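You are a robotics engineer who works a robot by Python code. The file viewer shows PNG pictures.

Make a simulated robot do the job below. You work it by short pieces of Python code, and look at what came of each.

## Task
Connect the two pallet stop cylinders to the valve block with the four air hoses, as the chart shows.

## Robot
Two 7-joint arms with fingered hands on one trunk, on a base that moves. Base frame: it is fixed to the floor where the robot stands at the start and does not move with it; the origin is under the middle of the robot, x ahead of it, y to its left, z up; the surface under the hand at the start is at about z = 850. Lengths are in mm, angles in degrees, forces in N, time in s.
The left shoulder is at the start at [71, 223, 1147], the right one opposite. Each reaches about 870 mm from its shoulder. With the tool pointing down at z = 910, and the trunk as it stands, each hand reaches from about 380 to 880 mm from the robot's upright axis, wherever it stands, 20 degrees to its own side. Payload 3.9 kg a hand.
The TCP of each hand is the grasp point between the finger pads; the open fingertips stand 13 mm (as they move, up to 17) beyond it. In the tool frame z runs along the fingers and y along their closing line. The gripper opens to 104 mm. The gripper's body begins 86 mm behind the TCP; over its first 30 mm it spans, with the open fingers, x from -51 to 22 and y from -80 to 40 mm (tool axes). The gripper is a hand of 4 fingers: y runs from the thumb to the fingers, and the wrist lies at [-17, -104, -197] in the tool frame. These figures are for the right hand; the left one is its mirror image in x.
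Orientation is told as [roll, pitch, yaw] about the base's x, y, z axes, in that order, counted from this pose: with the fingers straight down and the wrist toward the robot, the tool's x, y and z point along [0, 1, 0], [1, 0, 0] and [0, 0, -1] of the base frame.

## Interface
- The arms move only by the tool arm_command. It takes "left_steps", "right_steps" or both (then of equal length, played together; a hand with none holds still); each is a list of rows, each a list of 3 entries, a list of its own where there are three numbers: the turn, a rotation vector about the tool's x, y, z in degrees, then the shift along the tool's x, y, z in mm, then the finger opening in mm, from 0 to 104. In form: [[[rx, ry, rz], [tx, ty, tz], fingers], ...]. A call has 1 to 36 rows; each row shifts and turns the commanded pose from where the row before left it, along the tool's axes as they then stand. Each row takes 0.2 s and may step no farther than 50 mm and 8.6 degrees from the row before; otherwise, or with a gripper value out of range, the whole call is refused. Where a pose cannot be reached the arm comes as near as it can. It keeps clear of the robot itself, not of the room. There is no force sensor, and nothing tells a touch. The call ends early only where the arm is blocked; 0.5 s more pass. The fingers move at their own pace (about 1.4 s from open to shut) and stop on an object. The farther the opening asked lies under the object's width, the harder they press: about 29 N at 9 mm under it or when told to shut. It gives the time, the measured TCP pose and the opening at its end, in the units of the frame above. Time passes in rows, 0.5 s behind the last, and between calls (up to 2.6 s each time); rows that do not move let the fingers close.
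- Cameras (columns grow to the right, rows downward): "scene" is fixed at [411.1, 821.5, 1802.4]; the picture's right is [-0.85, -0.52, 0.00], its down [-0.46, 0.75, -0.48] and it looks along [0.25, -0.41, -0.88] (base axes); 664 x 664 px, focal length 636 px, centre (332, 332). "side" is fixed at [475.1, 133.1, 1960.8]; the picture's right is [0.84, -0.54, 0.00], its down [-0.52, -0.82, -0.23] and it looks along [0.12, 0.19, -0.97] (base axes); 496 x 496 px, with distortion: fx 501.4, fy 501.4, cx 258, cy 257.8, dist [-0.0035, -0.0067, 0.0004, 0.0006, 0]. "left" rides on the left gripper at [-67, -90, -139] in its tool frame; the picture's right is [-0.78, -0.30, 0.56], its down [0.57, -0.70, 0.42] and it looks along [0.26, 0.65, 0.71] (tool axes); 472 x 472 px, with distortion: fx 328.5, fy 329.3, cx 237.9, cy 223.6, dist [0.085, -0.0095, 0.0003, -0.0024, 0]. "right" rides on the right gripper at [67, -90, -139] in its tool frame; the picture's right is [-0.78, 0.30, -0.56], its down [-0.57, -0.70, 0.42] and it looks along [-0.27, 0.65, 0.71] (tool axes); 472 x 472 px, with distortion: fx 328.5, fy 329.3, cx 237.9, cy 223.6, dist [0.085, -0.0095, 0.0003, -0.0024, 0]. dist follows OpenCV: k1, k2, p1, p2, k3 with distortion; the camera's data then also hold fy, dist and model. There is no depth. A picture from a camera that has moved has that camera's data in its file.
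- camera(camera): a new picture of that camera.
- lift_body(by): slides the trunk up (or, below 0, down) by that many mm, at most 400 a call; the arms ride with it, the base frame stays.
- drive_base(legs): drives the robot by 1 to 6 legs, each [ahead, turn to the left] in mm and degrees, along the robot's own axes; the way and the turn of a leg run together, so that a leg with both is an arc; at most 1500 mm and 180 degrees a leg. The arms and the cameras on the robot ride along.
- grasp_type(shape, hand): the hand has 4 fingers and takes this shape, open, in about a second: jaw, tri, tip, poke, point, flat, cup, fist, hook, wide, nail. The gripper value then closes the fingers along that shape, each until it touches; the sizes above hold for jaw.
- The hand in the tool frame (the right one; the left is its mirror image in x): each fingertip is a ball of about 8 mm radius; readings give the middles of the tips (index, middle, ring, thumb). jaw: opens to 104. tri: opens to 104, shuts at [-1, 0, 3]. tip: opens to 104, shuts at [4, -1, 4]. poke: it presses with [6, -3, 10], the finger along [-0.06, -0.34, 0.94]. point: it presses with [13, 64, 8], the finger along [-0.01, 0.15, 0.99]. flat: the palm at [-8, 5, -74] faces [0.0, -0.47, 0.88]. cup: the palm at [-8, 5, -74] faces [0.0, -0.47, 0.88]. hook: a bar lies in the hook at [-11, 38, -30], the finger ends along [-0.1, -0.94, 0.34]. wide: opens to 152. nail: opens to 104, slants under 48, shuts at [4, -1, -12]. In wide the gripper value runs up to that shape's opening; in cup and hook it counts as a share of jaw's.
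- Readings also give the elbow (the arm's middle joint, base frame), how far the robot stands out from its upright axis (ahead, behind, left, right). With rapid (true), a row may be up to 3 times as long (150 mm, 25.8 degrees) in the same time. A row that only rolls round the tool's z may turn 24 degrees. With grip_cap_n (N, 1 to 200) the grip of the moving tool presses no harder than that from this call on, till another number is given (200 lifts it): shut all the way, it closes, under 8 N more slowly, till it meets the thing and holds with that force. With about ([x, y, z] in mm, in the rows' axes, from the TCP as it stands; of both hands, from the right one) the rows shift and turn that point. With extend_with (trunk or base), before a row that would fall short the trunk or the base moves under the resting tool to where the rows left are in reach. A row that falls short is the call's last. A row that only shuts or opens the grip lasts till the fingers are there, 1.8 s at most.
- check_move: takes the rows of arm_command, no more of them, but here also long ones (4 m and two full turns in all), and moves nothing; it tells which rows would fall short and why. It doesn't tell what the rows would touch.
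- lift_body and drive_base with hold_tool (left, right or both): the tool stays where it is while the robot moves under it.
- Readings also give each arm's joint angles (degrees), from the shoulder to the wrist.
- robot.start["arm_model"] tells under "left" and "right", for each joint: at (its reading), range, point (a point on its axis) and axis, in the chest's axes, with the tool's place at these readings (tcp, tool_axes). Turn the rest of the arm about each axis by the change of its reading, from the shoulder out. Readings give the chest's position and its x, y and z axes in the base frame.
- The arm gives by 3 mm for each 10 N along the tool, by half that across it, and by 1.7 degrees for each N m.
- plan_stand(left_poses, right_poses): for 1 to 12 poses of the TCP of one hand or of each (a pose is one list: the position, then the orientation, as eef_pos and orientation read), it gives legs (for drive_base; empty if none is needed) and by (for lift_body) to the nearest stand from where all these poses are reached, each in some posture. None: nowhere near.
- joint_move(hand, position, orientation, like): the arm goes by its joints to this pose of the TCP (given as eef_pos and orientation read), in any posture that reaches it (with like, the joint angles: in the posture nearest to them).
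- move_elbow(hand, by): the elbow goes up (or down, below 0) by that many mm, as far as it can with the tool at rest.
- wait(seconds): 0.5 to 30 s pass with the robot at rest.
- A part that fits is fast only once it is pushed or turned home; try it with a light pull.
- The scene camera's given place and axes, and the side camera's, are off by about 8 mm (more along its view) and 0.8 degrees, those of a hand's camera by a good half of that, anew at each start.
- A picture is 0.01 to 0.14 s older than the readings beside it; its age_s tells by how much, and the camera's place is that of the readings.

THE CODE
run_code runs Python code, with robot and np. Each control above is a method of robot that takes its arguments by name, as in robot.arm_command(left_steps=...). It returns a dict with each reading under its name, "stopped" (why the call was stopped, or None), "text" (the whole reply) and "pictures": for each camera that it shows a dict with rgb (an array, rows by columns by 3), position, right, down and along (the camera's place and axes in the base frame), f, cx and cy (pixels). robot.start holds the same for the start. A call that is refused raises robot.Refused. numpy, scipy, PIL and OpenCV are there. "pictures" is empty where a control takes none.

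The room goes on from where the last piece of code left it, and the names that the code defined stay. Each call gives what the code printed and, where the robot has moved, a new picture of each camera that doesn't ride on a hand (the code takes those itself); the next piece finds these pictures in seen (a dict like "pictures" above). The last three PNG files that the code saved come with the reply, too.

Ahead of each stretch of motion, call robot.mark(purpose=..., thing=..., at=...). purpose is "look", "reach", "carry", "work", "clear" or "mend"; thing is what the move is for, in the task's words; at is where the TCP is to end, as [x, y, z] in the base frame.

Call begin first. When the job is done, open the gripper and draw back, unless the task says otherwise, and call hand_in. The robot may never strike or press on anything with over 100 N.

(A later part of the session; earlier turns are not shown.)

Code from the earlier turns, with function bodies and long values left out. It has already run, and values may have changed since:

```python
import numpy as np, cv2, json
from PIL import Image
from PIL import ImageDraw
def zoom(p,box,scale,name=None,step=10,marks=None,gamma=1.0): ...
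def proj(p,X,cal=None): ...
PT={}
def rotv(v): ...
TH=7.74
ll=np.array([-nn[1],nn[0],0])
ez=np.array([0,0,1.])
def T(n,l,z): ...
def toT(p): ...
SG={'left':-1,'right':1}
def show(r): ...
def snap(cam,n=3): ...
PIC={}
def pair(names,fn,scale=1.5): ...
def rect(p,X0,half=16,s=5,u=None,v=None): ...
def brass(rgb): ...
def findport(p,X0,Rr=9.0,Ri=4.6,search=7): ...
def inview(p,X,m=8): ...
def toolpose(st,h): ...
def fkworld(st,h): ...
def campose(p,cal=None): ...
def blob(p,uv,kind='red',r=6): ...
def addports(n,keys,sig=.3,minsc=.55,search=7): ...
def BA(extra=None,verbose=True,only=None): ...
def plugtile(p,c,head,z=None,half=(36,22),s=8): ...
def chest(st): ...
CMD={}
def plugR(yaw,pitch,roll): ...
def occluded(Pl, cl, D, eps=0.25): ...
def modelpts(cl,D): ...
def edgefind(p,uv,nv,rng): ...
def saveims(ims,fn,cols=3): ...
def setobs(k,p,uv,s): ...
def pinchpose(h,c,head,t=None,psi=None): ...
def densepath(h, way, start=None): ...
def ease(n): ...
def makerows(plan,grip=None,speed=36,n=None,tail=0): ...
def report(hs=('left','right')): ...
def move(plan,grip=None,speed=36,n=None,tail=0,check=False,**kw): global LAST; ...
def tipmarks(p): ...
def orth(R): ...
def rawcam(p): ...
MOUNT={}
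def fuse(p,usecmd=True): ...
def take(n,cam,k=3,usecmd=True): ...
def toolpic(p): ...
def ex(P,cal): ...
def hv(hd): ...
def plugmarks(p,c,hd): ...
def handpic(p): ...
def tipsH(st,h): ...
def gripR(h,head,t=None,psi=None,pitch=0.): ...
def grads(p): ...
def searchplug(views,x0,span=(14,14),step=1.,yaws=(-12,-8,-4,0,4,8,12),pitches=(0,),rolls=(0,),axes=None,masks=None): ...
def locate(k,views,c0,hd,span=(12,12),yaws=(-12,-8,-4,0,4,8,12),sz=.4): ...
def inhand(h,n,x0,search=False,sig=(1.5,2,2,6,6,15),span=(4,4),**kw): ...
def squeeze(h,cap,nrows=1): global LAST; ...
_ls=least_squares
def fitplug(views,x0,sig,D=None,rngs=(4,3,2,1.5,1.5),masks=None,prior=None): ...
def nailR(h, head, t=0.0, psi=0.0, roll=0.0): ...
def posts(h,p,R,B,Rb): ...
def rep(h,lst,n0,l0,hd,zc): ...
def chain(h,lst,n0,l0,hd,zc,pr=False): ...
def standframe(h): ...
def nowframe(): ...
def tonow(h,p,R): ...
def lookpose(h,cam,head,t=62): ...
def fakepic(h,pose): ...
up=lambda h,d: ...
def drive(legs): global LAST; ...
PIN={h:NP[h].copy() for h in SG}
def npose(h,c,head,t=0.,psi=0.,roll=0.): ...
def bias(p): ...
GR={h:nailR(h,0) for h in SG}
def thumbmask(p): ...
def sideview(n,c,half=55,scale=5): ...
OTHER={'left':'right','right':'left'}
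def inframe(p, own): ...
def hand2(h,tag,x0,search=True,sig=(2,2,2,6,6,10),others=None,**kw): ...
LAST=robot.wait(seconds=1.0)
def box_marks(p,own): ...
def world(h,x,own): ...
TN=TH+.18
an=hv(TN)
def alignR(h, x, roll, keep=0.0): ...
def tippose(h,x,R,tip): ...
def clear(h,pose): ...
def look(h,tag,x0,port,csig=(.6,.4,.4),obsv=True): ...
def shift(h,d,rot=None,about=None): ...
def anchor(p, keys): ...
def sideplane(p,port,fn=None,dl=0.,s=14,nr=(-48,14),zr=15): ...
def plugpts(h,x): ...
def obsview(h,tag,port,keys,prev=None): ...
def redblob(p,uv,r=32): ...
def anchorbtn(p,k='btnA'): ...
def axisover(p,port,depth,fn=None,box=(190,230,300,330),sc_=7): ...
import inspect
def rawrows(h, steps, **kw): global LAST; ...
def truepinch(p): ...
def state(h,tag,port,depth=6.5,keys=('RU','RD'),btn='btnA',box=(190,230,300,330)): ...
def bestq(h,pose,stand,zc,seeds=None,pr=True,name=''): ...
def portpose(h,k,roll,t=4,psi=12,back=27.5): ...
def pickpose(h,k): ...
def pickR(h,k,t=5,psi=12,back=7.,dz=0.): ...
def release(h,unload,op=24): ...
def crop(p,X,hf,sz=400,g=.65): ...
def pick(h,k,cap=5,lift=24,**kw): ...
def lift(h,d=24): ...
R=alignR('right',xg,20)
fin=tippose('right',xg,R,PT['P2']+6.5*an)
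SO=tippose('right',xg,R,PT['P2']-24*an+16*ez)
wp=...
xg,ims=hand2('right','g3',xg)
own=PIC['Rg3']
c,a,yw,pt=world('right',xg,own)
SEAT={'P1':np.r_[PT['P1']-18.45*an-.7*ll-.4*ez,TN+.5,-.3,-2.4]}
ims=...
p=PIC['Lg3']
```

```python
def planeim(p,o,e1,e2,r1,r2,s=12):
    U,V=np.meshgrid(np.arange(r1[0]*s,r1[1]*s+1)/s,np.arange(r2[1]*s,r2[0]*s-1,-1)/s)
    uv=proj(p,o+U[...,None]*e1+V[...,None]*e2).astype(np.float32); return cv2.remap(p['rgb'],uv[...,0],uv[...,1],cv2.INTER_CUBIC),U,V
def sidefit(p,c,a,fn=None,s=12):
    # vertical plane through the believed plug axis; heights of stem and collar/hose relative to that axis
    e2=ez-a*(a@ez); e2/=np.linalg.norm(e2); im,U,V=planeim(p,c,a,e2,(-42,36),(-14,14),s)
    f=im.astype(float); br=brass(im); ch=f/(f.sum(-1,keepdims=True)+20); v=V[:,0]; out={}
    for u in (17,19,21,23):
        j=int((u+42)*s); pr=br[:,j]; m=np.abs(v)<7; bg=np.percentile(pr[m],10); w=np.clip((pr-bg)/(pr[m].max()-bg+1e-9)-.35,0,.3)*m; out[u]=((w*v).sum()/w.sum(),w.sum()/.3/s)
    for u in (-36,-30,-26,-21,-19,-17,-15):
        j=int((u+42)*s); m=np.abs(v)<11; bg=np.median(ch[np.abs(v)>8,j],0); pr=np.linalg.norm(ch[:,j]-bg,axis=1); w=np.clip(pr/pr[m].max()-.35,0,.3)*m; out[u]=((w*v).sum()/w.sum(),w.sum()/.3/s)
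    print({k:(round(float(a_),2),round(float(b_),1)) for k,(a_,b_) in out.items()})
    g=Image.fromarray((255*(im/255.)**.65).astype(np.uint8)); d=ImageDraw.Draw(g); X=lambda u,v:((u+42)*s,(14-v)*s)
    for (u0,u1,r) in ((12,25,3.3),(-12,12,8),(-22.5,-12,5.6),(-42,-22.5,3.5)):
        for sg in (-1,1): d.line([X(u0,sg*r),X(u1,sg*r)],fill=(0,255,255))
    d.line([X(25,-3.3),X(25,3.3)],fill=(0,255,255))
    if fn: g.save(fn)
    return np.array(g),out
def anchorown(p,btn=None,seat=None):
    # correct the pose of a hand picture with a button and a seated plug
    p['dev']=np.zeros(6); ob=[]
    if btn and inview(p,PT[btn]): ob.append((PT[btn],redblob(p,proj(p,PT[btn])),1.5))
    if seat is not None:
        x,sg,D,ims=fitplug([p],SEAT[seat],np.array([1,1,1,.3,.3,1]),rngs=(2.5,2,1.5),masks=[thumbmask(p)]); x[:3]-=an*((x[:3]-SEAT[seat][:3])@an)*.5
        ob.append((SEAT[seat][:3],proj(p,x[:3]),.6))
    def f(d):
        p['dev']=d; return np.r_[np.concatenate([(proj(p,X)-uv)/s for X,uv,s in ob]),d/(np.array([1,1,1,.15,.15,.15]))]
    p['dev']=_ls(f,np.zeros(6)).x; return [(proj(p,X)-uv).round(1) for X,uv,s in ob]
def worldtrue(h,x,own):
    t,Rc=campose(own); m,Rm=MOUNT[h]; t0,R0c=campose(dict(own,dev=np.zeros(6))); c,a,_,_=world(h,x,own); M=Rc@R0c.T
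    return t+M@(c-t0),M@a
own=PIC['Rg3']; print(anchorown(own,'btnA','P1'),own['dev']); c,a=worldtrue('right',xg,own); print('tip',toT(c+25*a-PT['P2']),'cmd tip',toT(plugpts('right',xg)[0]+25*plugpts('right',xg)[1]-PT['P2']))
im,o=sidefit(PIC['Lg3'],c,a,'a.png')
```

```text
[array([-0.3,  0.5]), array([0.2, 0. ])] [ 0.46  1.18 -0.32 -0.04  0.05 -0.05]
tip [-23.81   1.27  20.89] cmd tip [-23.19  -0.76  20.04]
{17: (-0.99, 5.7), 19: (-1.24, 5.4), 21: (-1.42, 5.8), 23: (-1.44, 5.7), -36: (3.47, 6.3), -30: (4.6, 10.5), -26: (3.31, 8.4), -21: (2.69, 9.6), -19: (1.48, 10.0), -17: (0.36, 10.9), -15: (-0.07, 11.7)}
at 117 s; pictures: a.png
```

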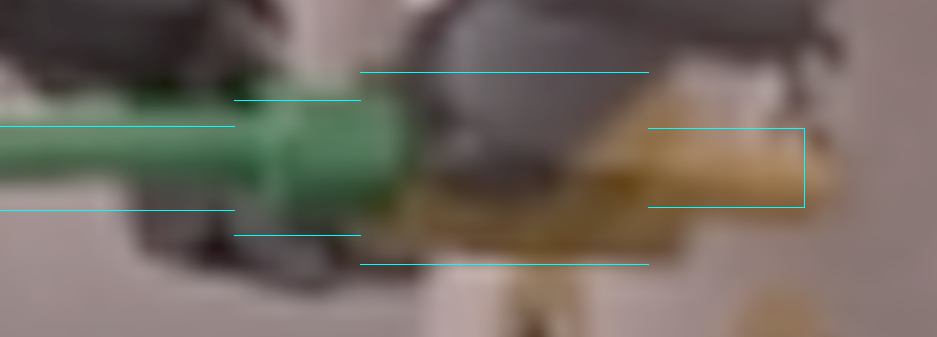

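```python
def refine(h,x,own,dtip,dcol):
    # slide stem and collar along the own camera's rays to the heights seen from the side; returns the in-hand pose and the true world pose
    c,a=worldtrue(h,x,own); t,_=campose(own); pts=[]
    for u,dz in ((21,dtip),(-17,dcol)):
        X=c+u*a; r=X-t; pts.append(X+r*dz/r[2])
    a2=(pts[0]-pts[1]); a2/=np.linalg.norm(a2); c2=(pts[0]-21*a2+pts[1]+17*a2)/2
    xt,R=own['tool']; M=R@GR[h].T; x2=x.copy(); x2[:3]+=M.T@(c2-c); ah=plugR(*x[3:])[:,0]+M.T@(a2-a)
    x2[3]=np.degrees(np.arctan2(ah[1],ah[0])); x2[4]=np.degrees(np.arcsin(ah[2]/np.linalg.norm(ah)))
    return x2,c2,a2
def aim(h,c,a,port,depth,pitch=0.,yaw=0.,off=(0,0),dro=0.):
    # CMD pose that takes the plug from its true pose (c,a) to the port
    b=plugR(TN+yaw,pitch,0)[:,0]; w=np.cross(a,b); M=rotv(b*dro*SG[h])@rotv(np.degrees(w/np.linalg.norm(w)*np.arcsin(np.linalg.norm(w))))
    tip=c+25*a; p,R=CMD[h]; return PT[port]+depth*an+off[0]*ll+off[1]*ez+M@(p-tip),M@R
def ang(a): return round(float(np.degrees(np.arctan2(a[1],a[0]))-TN),1),round(float(np.degrees(np.arcsin(a[2]))),1)
xg2,c,a=refine('right',xg,own,-1.45,1.7); print(xg2,toT(c+25*a-PT['P2']),ang(a))
A1=aim('right',c,a,'P2',-11,3,0,(0,2)); A2=aim('right',c,a,'P2',-2,3,0,dro=1.5); print(clear('right',A2))
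robot.mark(purpose='carry',thing='green hose plug to valve port 2',at=list(A2[0]))
move({'right':[A1,A2]},n=5)
def check(h,tag,x,port,btn,seat,keys=('RU',),obs=True):
    own=take(h[0].upper()+tag,h); x1,sg,D,ims=fitplug([handpic(own)],x,np.array([.5,.3,.3,2,.5,4]),rngs=(2,1.5,1.5),masks=[thumbmask(own)])
    r=anchorown(own,btn,seat); c,a=worldtrue(h,x,own); c1,a1=worldtrue(h,x1,own); xc,R=own['cmd'][h]
    print('anchor',r,own['dev']); print('as before: tip',toT(c+25*a-PT[port]),ang(a),' refit',x1,'tip',toT(c1+25*a1-PT[port]),ang(a1),'true-cmd',toT(c-plugpts(h,x)[0]),'tips',tipsH(LAST,h).round(1).tolist(),'tilt',LAST['chest axes'][2][:2])
    saveims(ims+[crop(own,c,90,450)],'b.png')
    if obs:
        p=take(OTHER[h][0].upper()+tag,OTHER[h],4)
        if keys: anchor(p,list(keys))
        im,o=sidefit(p,c,a,'a.png')
    return own,c,a
own,c,a=check('right','g4',xg2,'P2','btnA','P1')
```

```text
[  6.59   3.76  -1.58  16.14   2.8  -14.77] [-23.42   1.02  19.14] (-1.0, 1.7)
{'idxDIP': [824.0, 245.0, 892.0], 'idxPIP': [822.0, 223.0, 904.0], 'midPIP': [803.0, 243.0, 904.0], 'thIP': [828.0, 303.0, 916.0], 'thMCP': [838.0, 300.0, 950.0], 'idxMCPfront': [834.0, 228.0, 958.0], 'thBase': [839.0, 260.0, 979.0], 'chart gap': 37.7, 'cam': [910.0, 293.0, 1055.0], 'wrist': [825.0, 303.0, 1109.0]}
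right pinch [818.06 273.07 898.77] err [-0.63  0.26  0.  ] [-0.21 -0.09 -0.15] w 9.4 tips [8.1, 10.1, -12.5] [0.0, -16.6, -13.5] q [ 34.  34.   1.  45.  16. -95. 107.]
t 118.4 stopped None
anchor [array([-1.2,  0.6]), array([ 0.5, -0.1])] [ 0.21  0.49 -0.42  0.03  0.1  -0.06]
as before: tip [-1.97 -1.02 -0.24] (-0.4, 3.0)  refit [  6.92   3.77  -1.65  16.46   2.84 -15.6 ] tip [-1.66 -0.94 -0.27] (-0.1, 3.2) true-cmd [-0.65  1.02  0.67] tips [[4.1, -11.1, 0.5], [-4.0, 15.6, 1.5]] tilt [0.0004, 0.0]
anchor Lg4 [('RU', 0.96, [-0.0, -0.01])] [-0.14 -0.59  0.18  0.04 -0.01 -0.01]
{17: (-2.16, 9.6), 19: (-2.21, 9.4), 21: (-2.43, 8.9), 23: (-1.75, 6.2), -36: (-5.26, 7.8), -30: (-3.02, 10.5), -26: (-5.33, 9.1), -21: (-3.88, 6.8), -19: (-3.78, 6.2), -17: (-2.73, 6.8), -15: (-3.27, 6.7)}
at 118 s; pictures: scene, side, b.png, a.png
```

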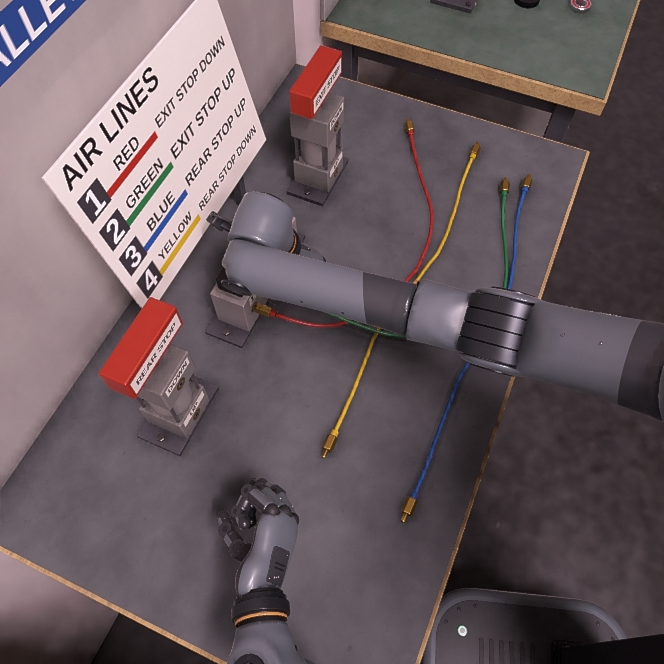

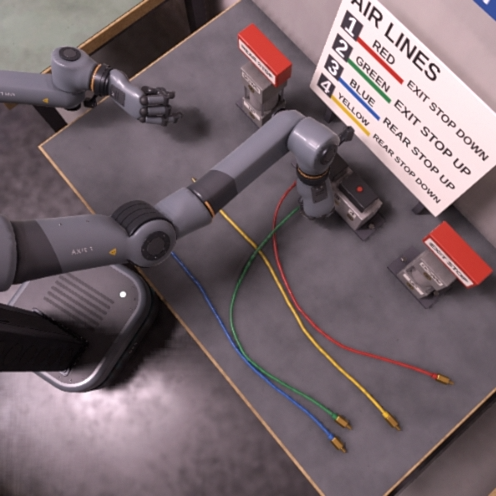

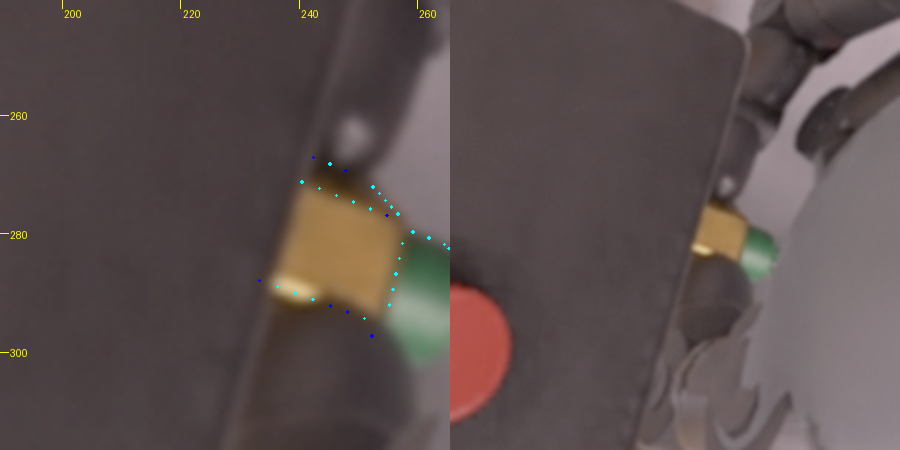

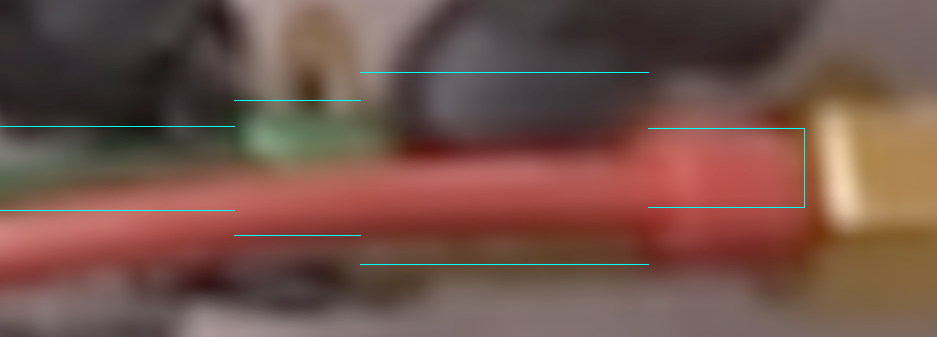

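```python
robot.mark(purpose='work',thing='green hose plug into valve port 2',at=list(CMD['right'][0]+9*an))
p1=shift('right',1.0*an+.7*ll+.7*ez); move({'right':[p1,(p1[0]+4*an,p1[1])]},n=3)
own,c,a=check('right','g5',xg2,'P2','btnA',None)
print(toT(truepinch(own)-CMD['right'][0]-CMD['right'][1]@PIN['right']))
o4=PIC['Rg4']; anchorown(o4,'btnA',None); print('g4 btn only',toT(truepinch(o4)-o4['cmd']['right'][0]-o4['cmd']['right'][1]@PIN['right']))
```

```text
right pinch [824.02 274.58 898.27] err [ 0.33  1.06 -1.2 ] [-0.21 -0.09 -0.15] w 9.4 tips [8.1, 10.1, -12.5] [0.0, -16.6, -13.5] q [ 35.  34.   0.  43.  17. -94. 107.]
t 119.4 stopped None
anchor [array([0.4, 0.3])] [ 0.95  0.64  0.03 -0.02  0.03 -0.01]
as before: tip [ 2.2   0.   -0.33] (-0.5, 3.1)  refit [  6.73   3.68  -1.56  15.72   2.88 -11.03] tip [ 2.32 -0.29 -0.39] (-0.9, 3.1) true-cmd [-1.47  1.33 -0.17] tips [[4.1, -11.1, 0.5], [-4.0, 15.6, 1.5]] tilt [-0.0001, -0.0001]
anchor Lg5 [('RU', 0.96, [-0.01, -0.02])] [-0.36 -0.8   0.29  0.05 -0.03 -0.01]
{17: (-1.76, 10.3), 19: (0.31, 7.4), 21: (-3.5, 4.6), 23: (-5.08, 3.0), -36: (-4.61, 7.1), -30: (-2.98, 8.6), -26: (-3.85, 8.6), -21: (-2.83, 7.1), -19: (-3.31, 6.7), -17: (-3.52, 8.1), -15: (-3.33, 8.6)}
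[-1.4   1.32 -0.21]
g4 btn only [-0.42  1.28  0.22]
at 119 s; pictures: scene, side, b.png, a.png
```

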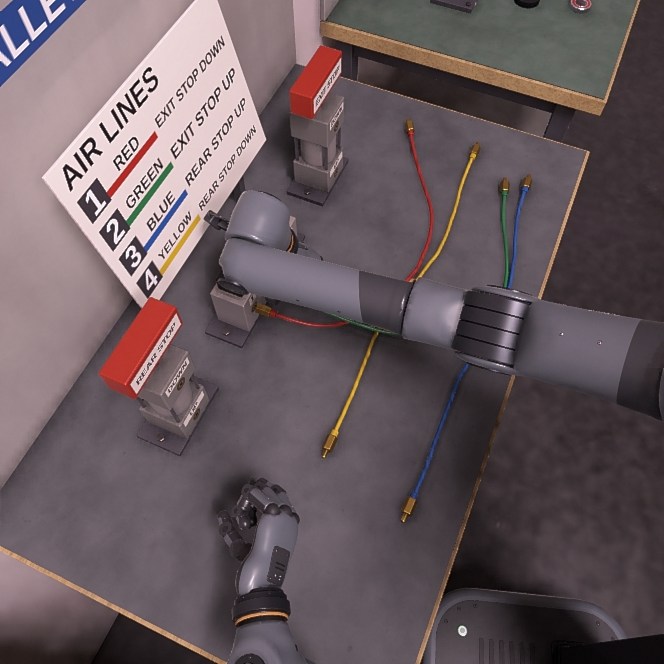

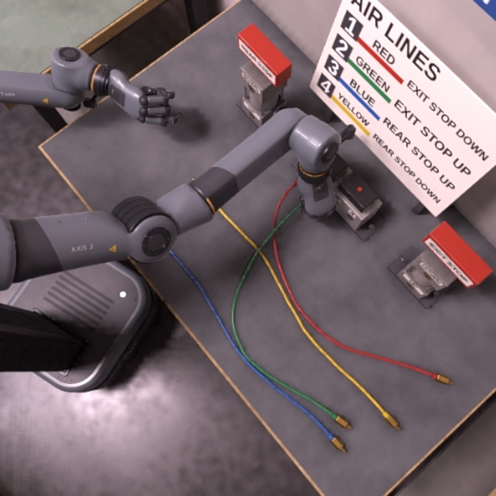

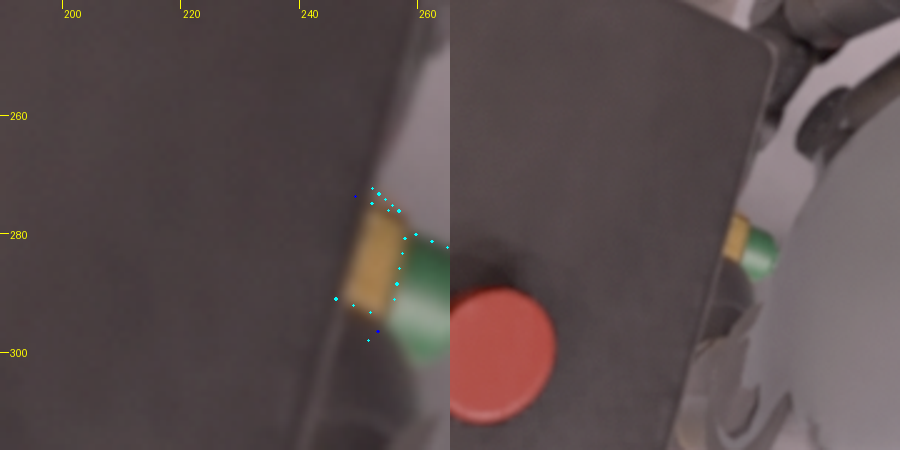

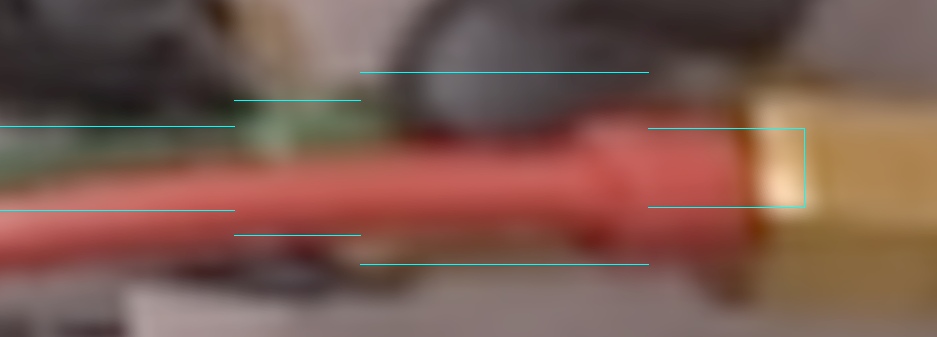

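```python
def quick(h,tag,x,port,btn):
    own=take(h[0].upper()+tag,h,4); anchorown(own,btn,None); c,a=worldtrue(h,x,own); xc,R=own['cmd'][h]
    print('   ',tag,'tip',toT(c+25*a-PT[port]),'true-cmd',toT(truepinch(own)-xc-R@PIN[h]),'tilt',LAST['chest axes'][2][:2]); return own
ims=[np.array(zoom(PIC['Rg5'],(225,255,285,315),7,None,gamma=.6))]
for i,(d,dz,cap) in enumerate(((2,.6,9),(2,.6,12),(2.5,.3,14))):
    pin=CMD['right'][0]+CMD['right'][1]@PIN['right']
    move({'right':[shift('right',d*an+dz*ez,-1.5*ll,pin)]},n=1,grip_cap_n=cap)
    own=quick('right','g6%d'%i,xg2,'P2','btnA'); ims.append(np.array(zoom(own,(225,255,285,315),7,None,gamma=.6)))
saveims(ims,'b.png',4)
p=take('Lg6','left',4); anchor(p,['RU']); im,o=sidefit(p,PT['P2']-18.5*an,an,'a.png')
```

```text
right pinch [823.83 272.92 899.55] err [-1.88 -0.58 -0.5 ] [-0.01  0.01 -0.05] w 9.4 tips [8.1, 10.1, -12.5] [0.0, -16.6, -13.5] q [ 34.  34.   1.  45.  16. -93. 107.]
t 120.0 stopped None
    g60 tip [ 4.35 -0.51  1.54] true-cmd [-1.28  0.77  0.27] tilt [-0.0006, -0.0004]
right pinch [826.29 272.46 900.36] err [-1.42 -1.06 -0.3 ] [-0.2   0.09 -0.29] w 8.8 tips [8.1, 10.1, -12.5] [-1.6, -14.8, -12.9] q [ 33.  34.   2.  47.  16. -93. 108.]
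t 120.5 stopped None
    g61 tip [ 5.95 -1.66  2.6 ] true-cmd [-1.63 -0.23 -0.06] tilt [-0.0007, -0.0006]
right pinch [827.98 272.67 900.32] err [-2.27 -0.83 -0.61] [ 0.03  0.21 -0.11] w 8.7 tips [8.1, 10.1, -12.5] [-1.0, -15.1, -13.1] q [ 32.  34.   2.  48.  16. -92. 108.]
t 121.3 stopped None
    g62 tip [ 7.69 -0.61  3.39] true-cmd [-2.27  0.71 -0.37] tilt [-0.0006, -0.0004]
anchor Lg6 [('RU', 0.96, [-0.01, -0.01])] [-0.46 -0.3   0.2   0.02 -0.03  0.  ]
{17: (-5.37, 3.1), 19: (-1.18, 3.8), 21: (-1.08, 4.9), 23: (-1.97, 8.5), -36: (-6.72, 7.2), -30: (-4.21, 9.9), -26: (-5.92, 8.8), -21: (-5.7, 7.5), -19: (-5.46, 8.0), -17: (-5.55, 8.4), -15: (-5.47, 8.7)}
at 121 s; pictures: scene, side, b.png, a.png
```

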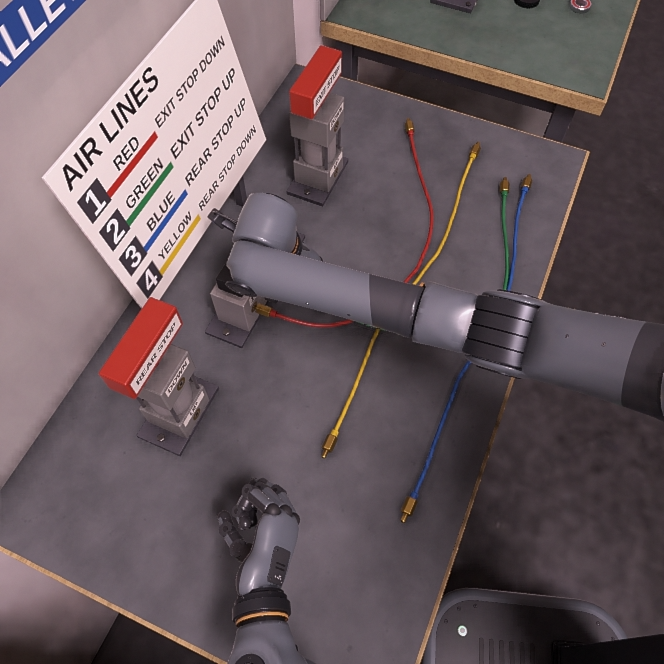

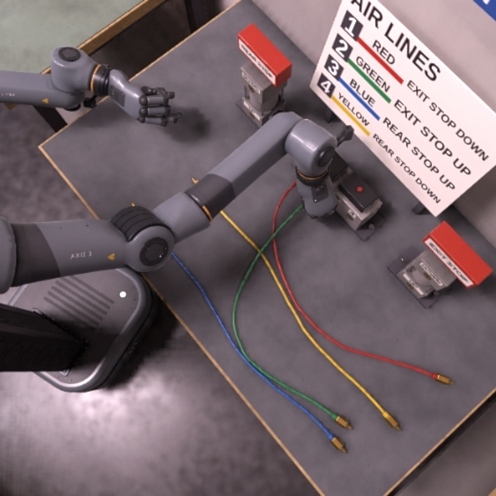

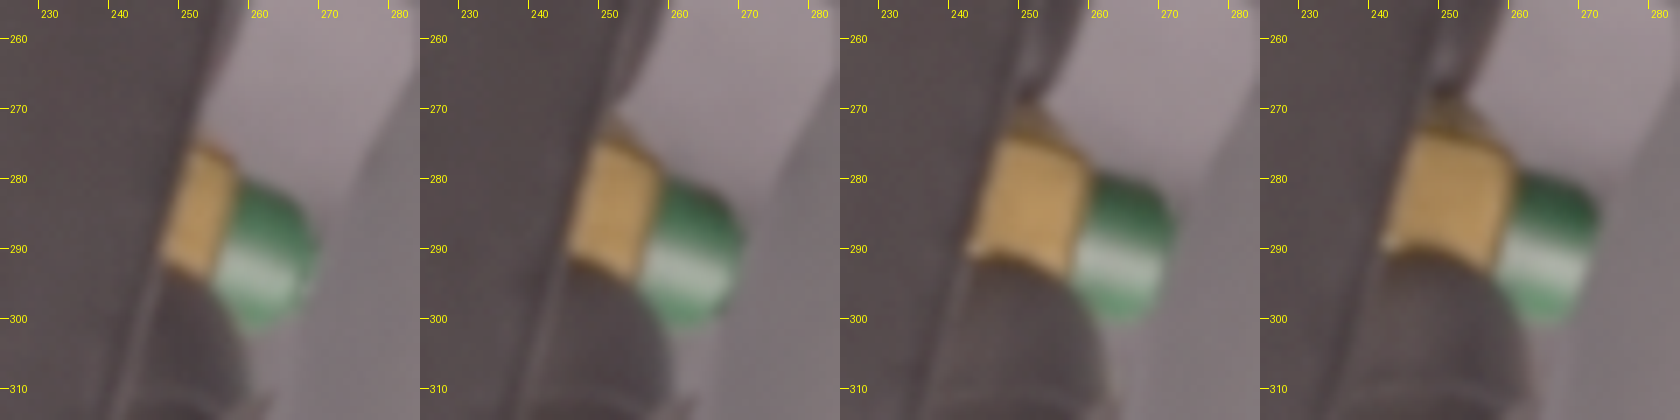

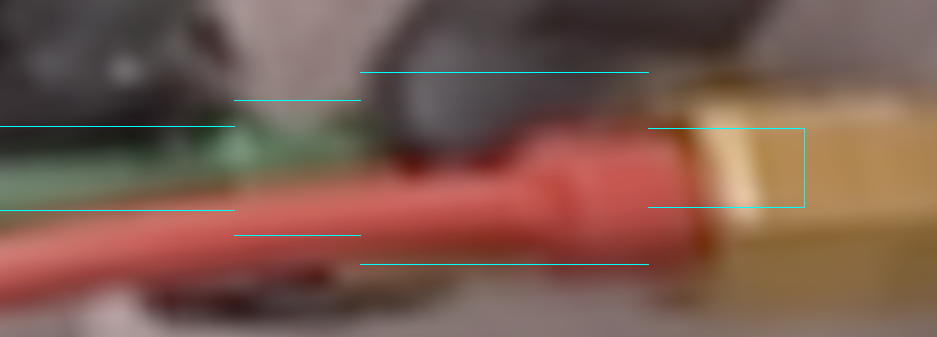

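```python
ims=[]
for t,d in (('Rg5',2.2),('Rg62',6.5)):
    p=PIC[t]; ims.append(axisover(p,'P2',d,box=(220,250,290,320),sc_=8))
p=PIC['Rc7']; ims.append(axisover(p,'P1',6.5,box=(220,250,290,320),sc_=8))
saveims(ims,'a.png')
zoom(PIC['Rg62'],(0,0,472,472),1.6,'b.png',step=50,gamma=.7)
```

```text
at 121 s; pictures: a.png, b.png
```

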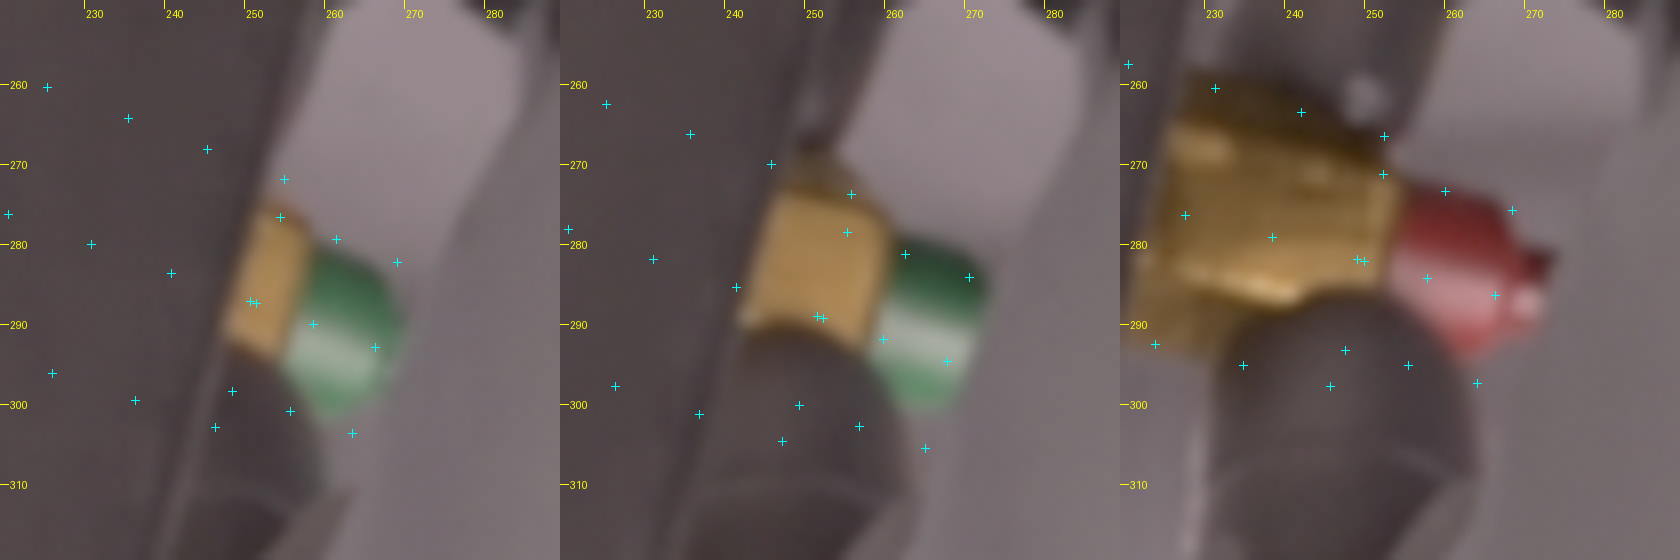

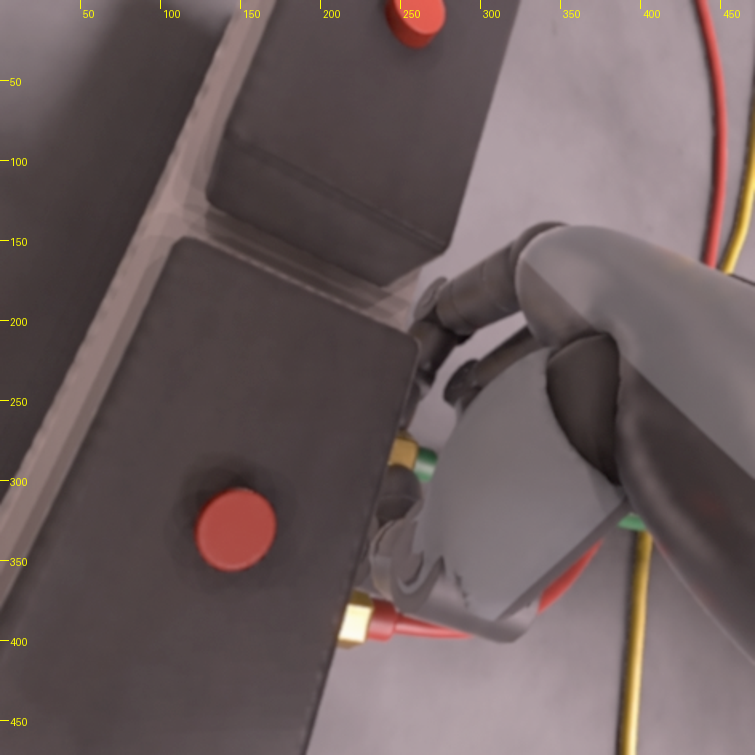

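```python
ims=[axisover(PIC['Rg62'],'P2',6.5,box=(220,250,290,320),sc_=8)]
for i,(d,dl,dz) in enumerate(((2,1.3,1.1),(2.5,.3,0))):
    move({'right':[shift('right',d*an+dz*ez+dl*ll)]},n=1,grip_cap_n=16)
    own=quick('right','g7%d'%i,xg2,'P2','btnA'); ims.append(axisover(own,'P2',6.5,box=(220,250,290,320),sc_=8))
saveims(ims,'b.png',3)
p=take('Lg7','left',4); anchor(p,['RU']); im,o=sidefit(p,PT['P2']-18.5*an,an,'a.png')
```

```text
right pinch [828.76 273.25 900.11] err [-3.48 -1.53 -1.91] [ 0.13  0.2  -0.11] w 8.7 tips [8.1, 10.1, -12.5] [-1.0, -15.1, -13.1] q [ 32.  34.   2.  48.  16. -92. 108.]
t 121.7 stopped None
    g70 tip [ 8.8  -0.15  4.28] true-cmd [-3.14 -0.1  -0.6 ] tilt [-0.0009, -0.0006]
right pinch [831.66 274.38 901.71] err [-3.1  -0.72 -0.31] [ 0.04  0.3  -0.17] w 8.7 tips [8.1, 10.1, -12.5] [-2.1, -15.2, -14.3] q [ 33.  34.   2.  47.  16. -91. 108.]
t 122.4 stopped None
    g71 tip [10.72 -0.35  4.96] true-cmd [-3.69 -0.53  0.09] tilt [-0.0013, -0.0005]
anchor Lg7 [('RU', 0.97, [-0.01, -0.01])] [-0.37 -0.33  0.18  0.02 -0.02 -0.  ]
{17: (-2.5, 5.3), 19: (-1.03, 3.2), 21: (-2.03, 5.6), 23: (-1.86, 10.0), -36: (-3.48, 11.7), -30: (-2.05, 11.8), -26: (-2.21, 14.7), -21: (-3.57, 12.5), -19: (-4.68, 10.3), -17: (-3.02, 9.2), -15: (-2.8, 9.4)}
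at 122 s; pictures: scene, side, b.png, a.png
```

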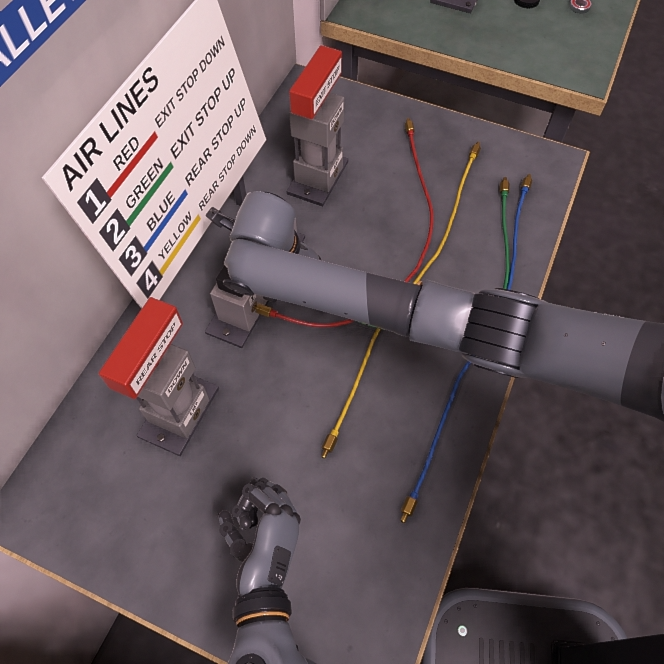

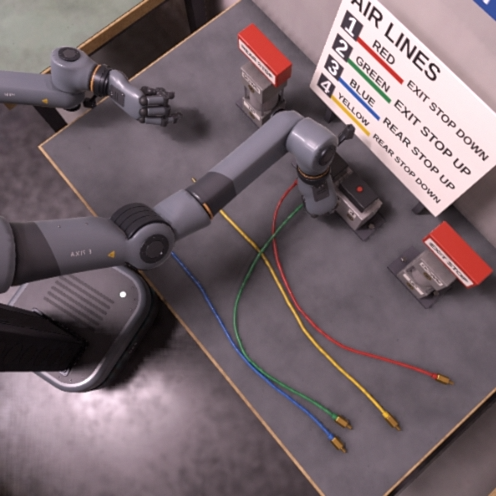

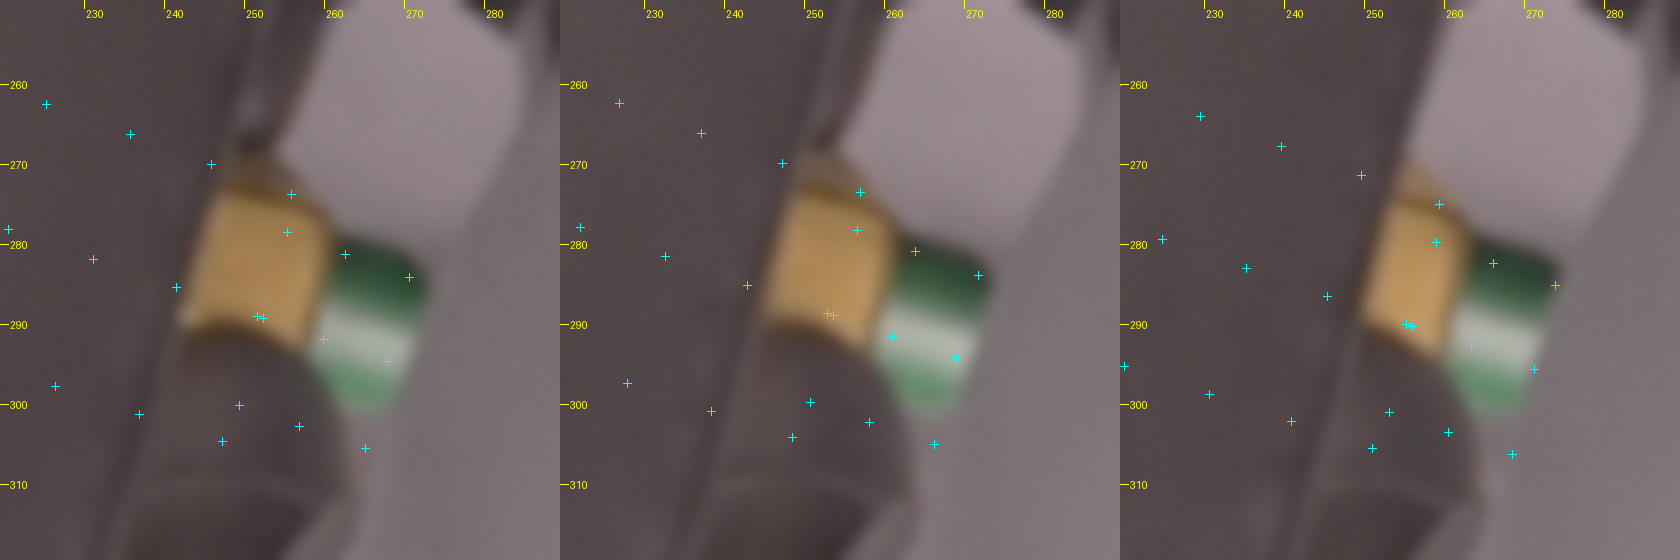

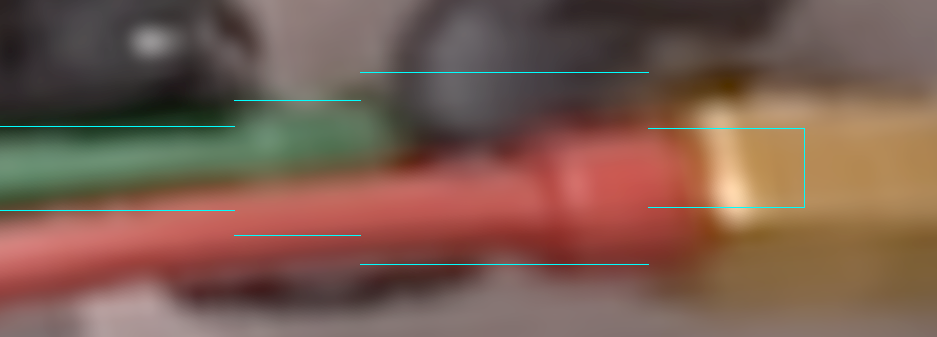

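```python
pc,Rc_=CMD['right']; tgt=pc-19.3*an-2.0*ll-.8*ez
robot.mark(purpose='work',thing='press the green hose plug home in valve port 2',at=list(tgt+15*an))
q1=pc-3.5*an-1.2*ll-.4*ez
rawrows('right',[((q1,Rc_),0),((q1,Rc_),17),((q1*.5+tgt*.5,Rc_),17),((tgt,Rc_),17),((tgt,Rc_),17),((tgt,Rc_),0)],grip_cap_n=16)
own=quick('right','g8',xg2,'P2','btnA'); im=axisover(own,'P2',6.5,'b.png',box=(190,230,300,330),sc_=8)
p=take('Lg8','left',4); anchor(p,['RU']); im,o=sidefit(p,PT['P2']-18.5*an,an,'a.png')
```

```text
right pinch [815.56 273.49 900.94] err [ 0.13  0.4  -0.31] [-0.09  0.03  0.11] w 4.6 tips [7.7, 6.8, -12.4] [-0.1, -13.6, -14.1] q [ 28.  33.   4.  55.  15. -94. 109.]
t 125.6 stopped None
    g8 tip [-5.13 -0.83  4.2 ] true-cmd [-0.33  0.78  0.07] tilt [0.0002, -0.0002]
anchor Lg8 [('RU', 0.97, [-0.01, -0.0])] [-0.39 -0.05  0.12  0.   -0.02  0.  ]
{17: (-4.12, 4.8), 19: (-3.39, 3.0), 21: (-1.56, 8.1), 23: (-1.88, 10.1), -36: (-5.61, 8.8), -30: (-6.51, 7.7), -26: (-6.09, 7.1), -21: (-3.99, 9.2), -19: (-4.4, 7.9), -17: (-3.89, 8.0), -15: (-3.26, 8.4)}
at 126 s; pictures: scene, side, b.png, a.png
```

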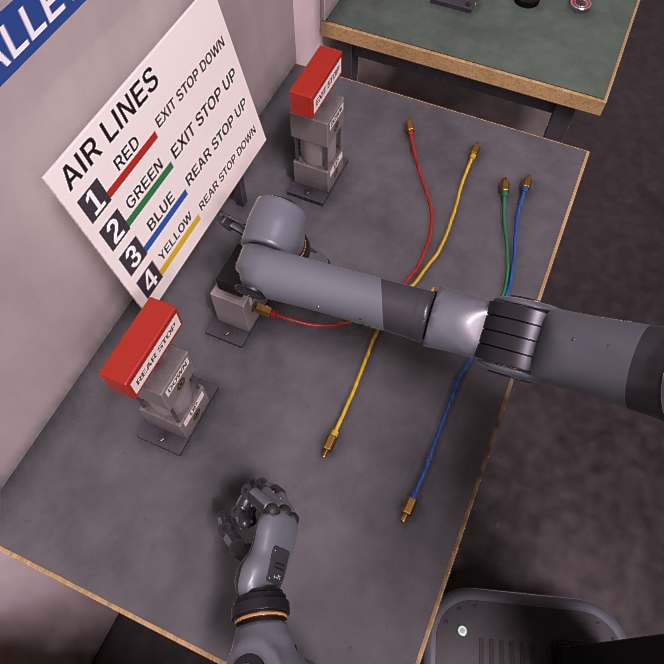

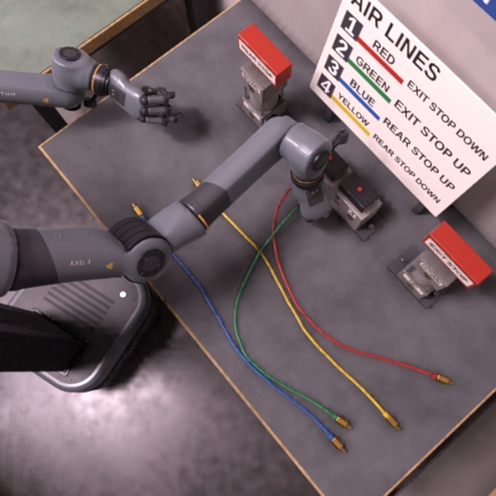

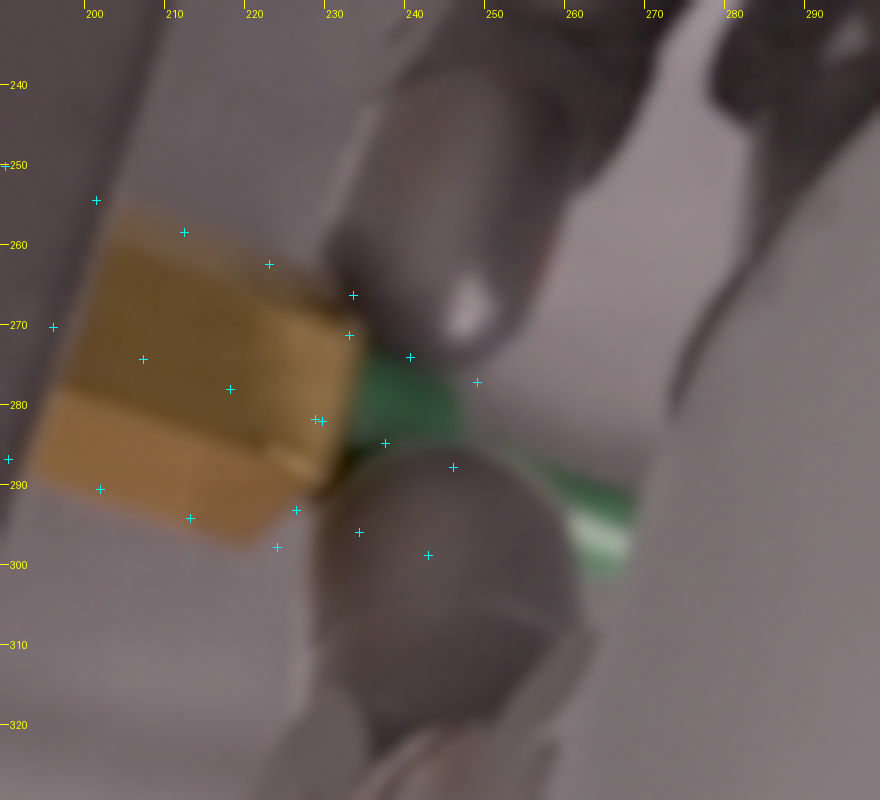

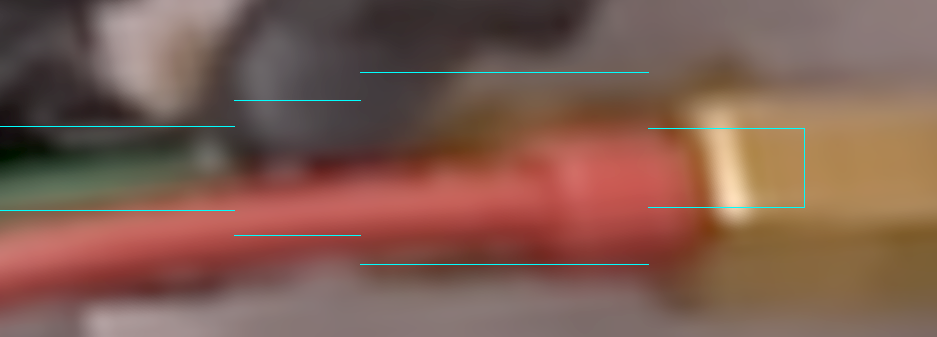

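```python
ims=[axisover(PIC['Rg8'],'P2',6.5,box=(205,245,285,315),sc_=7)]
for i,(d,dl) in enumerate(((10,1.2),(7,1.2))):
    move({'right':[shift('right',d*an+dl*ll)]},n=3,grip_cap_n=28)
    own=quick('right','g9%d'%i,xg2,'P2','btnA'); ims.append(axisover(own,'P2',6.5,box=(205,245,285,315),sc_=7))
    if LAST['right_gripper_width']>7.5: break
saveims(ims,'b.png',3)
p=take('Lg9','left',4); anchor(p,['RU']); im,o=sidefit(p,PT['P2']-18.5*an,an,'a.png')
```

```text
right pinch [817.05 272.92 899.6 ] err [-8.43 -1.33 -1.61] [ 0.07  0.48 -0.3 ] w 2.8 tips [7.7, 6.8, -12.4] [-0.9, -11.4, -14.0] q [ 30.  33.   3.  52.  15. -94. 108.]
t 126.5 stopped None
    g90 tip [-1.86 -1.22  3.61] true-cmd [-6.91 -0.54 -0.35] tilt [-0.0023, -0.0004]
right pinch [817.46 272.68 899.29] err [-15.06  -2.81  -1.91] [-0.09  0.79 -0.59] w 2.3 tips [7.7, 8.1, -12.2] [-1.3, -10.1, -13.5] q [ 31.  33.   3.  49.  15. -93. 108.]
t 127.3 stopped None
    g91 tip [ 0.53 -1.41  3.37] true-cmd [-11.45  -1.75  -0.41] tilt [-0.0044, -0.0008]
anchor Lg9 [('RU', 0.95, [-0.02, -0.03])] [-1.16 -1.52  0.7   0.1  -0.08 -0.01]
{17: (-2.35, 9.2), 19: (-1.89, 3.6), 21: (1.05, 8.8), 23: (-2.24, 8.9), -36: (-7.45, 6.9), -30: (-7.08, 7.6), -26: (-6.29, 6.7), -21: (-5.06, 10.5), -19: (-4.85, 10.1), -17: (-4.58, 10.1), -15: (-4.14, 9.5)}
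at 127 s; pictures: scene, side, b.png, a.png
```

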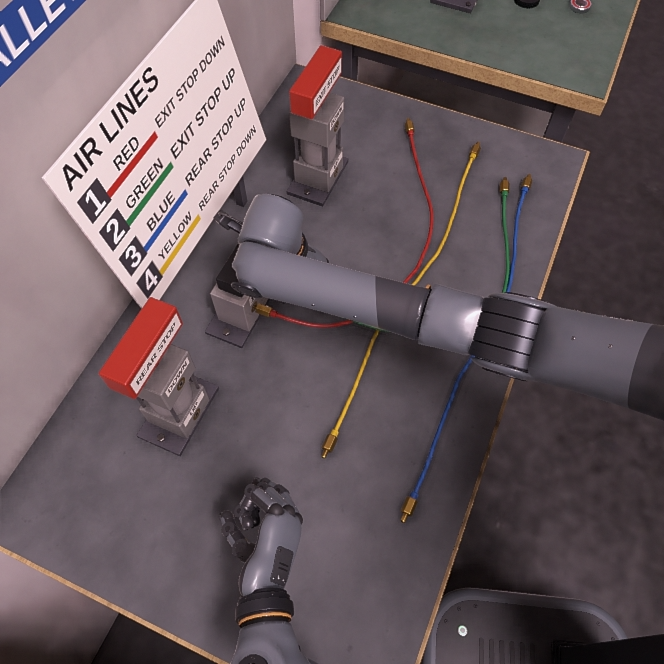

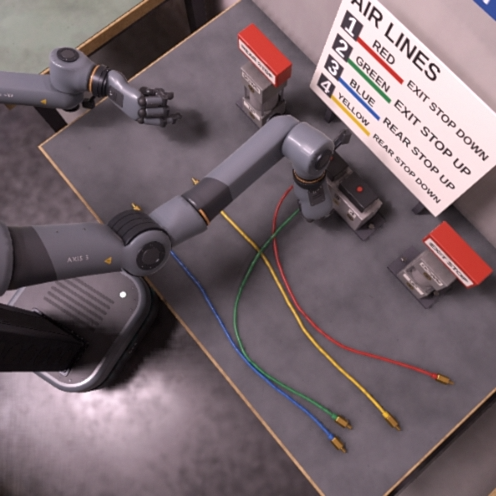

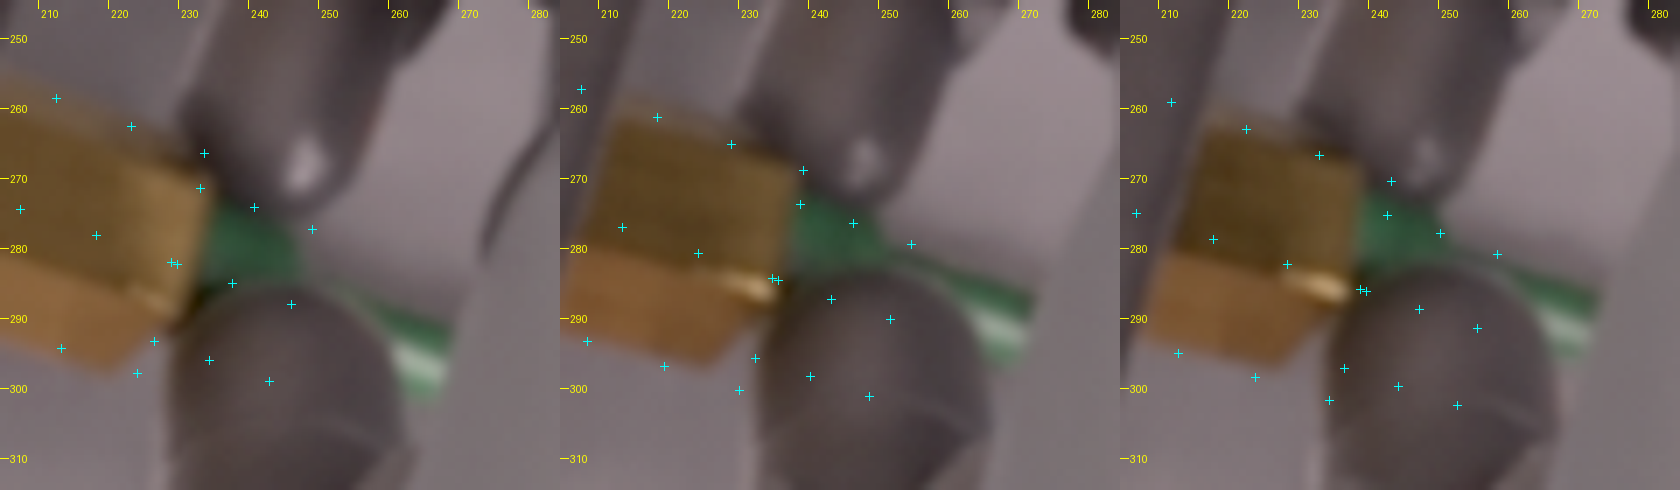

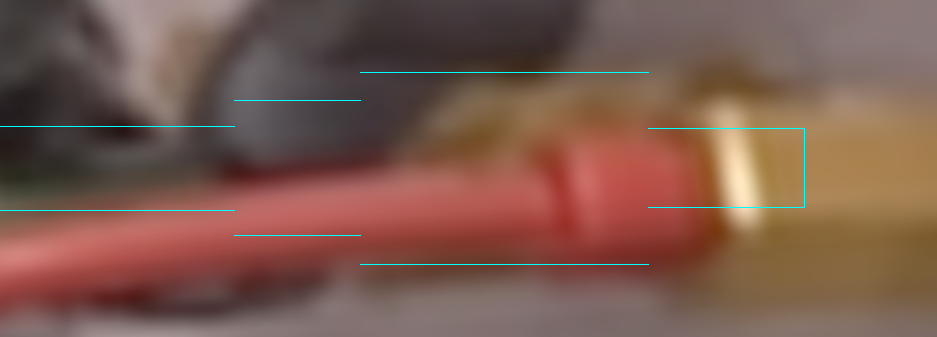

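```python
robot.mark(purpose='work',thing='light pull on the green hose in valve port 2',at=list(CMD['right'][0]-20*an))
move({'right':[shift('right',-20*an-2.4*ll)]},n=5,grip_cap_n=20)
own=quick('right','g10',xg2,'P2','btnA'); im=axisover(own,'P2',6.5,'b.png',box=(190,230,300,330),sc_=6)
```

```text
right pinch [815.38 273.91 900.45] err [ 2.98  0.83 -0.81] [-0.01 -0.16  0.24] w 0.9 tips [7.7, 6.5, -10.3] [0.4, -11.0, -12.9] q [ 27.  33.   5.  56.  15. -95. 108.]
t 128.8 stopped None
    g10 tip [-5.21 -0.39  4.3 ] true-cmd [2.49 1.19 0.1 ] tilt [0.0012, 0.0001]
at 129 s; pictures: scene, side, b.png
```

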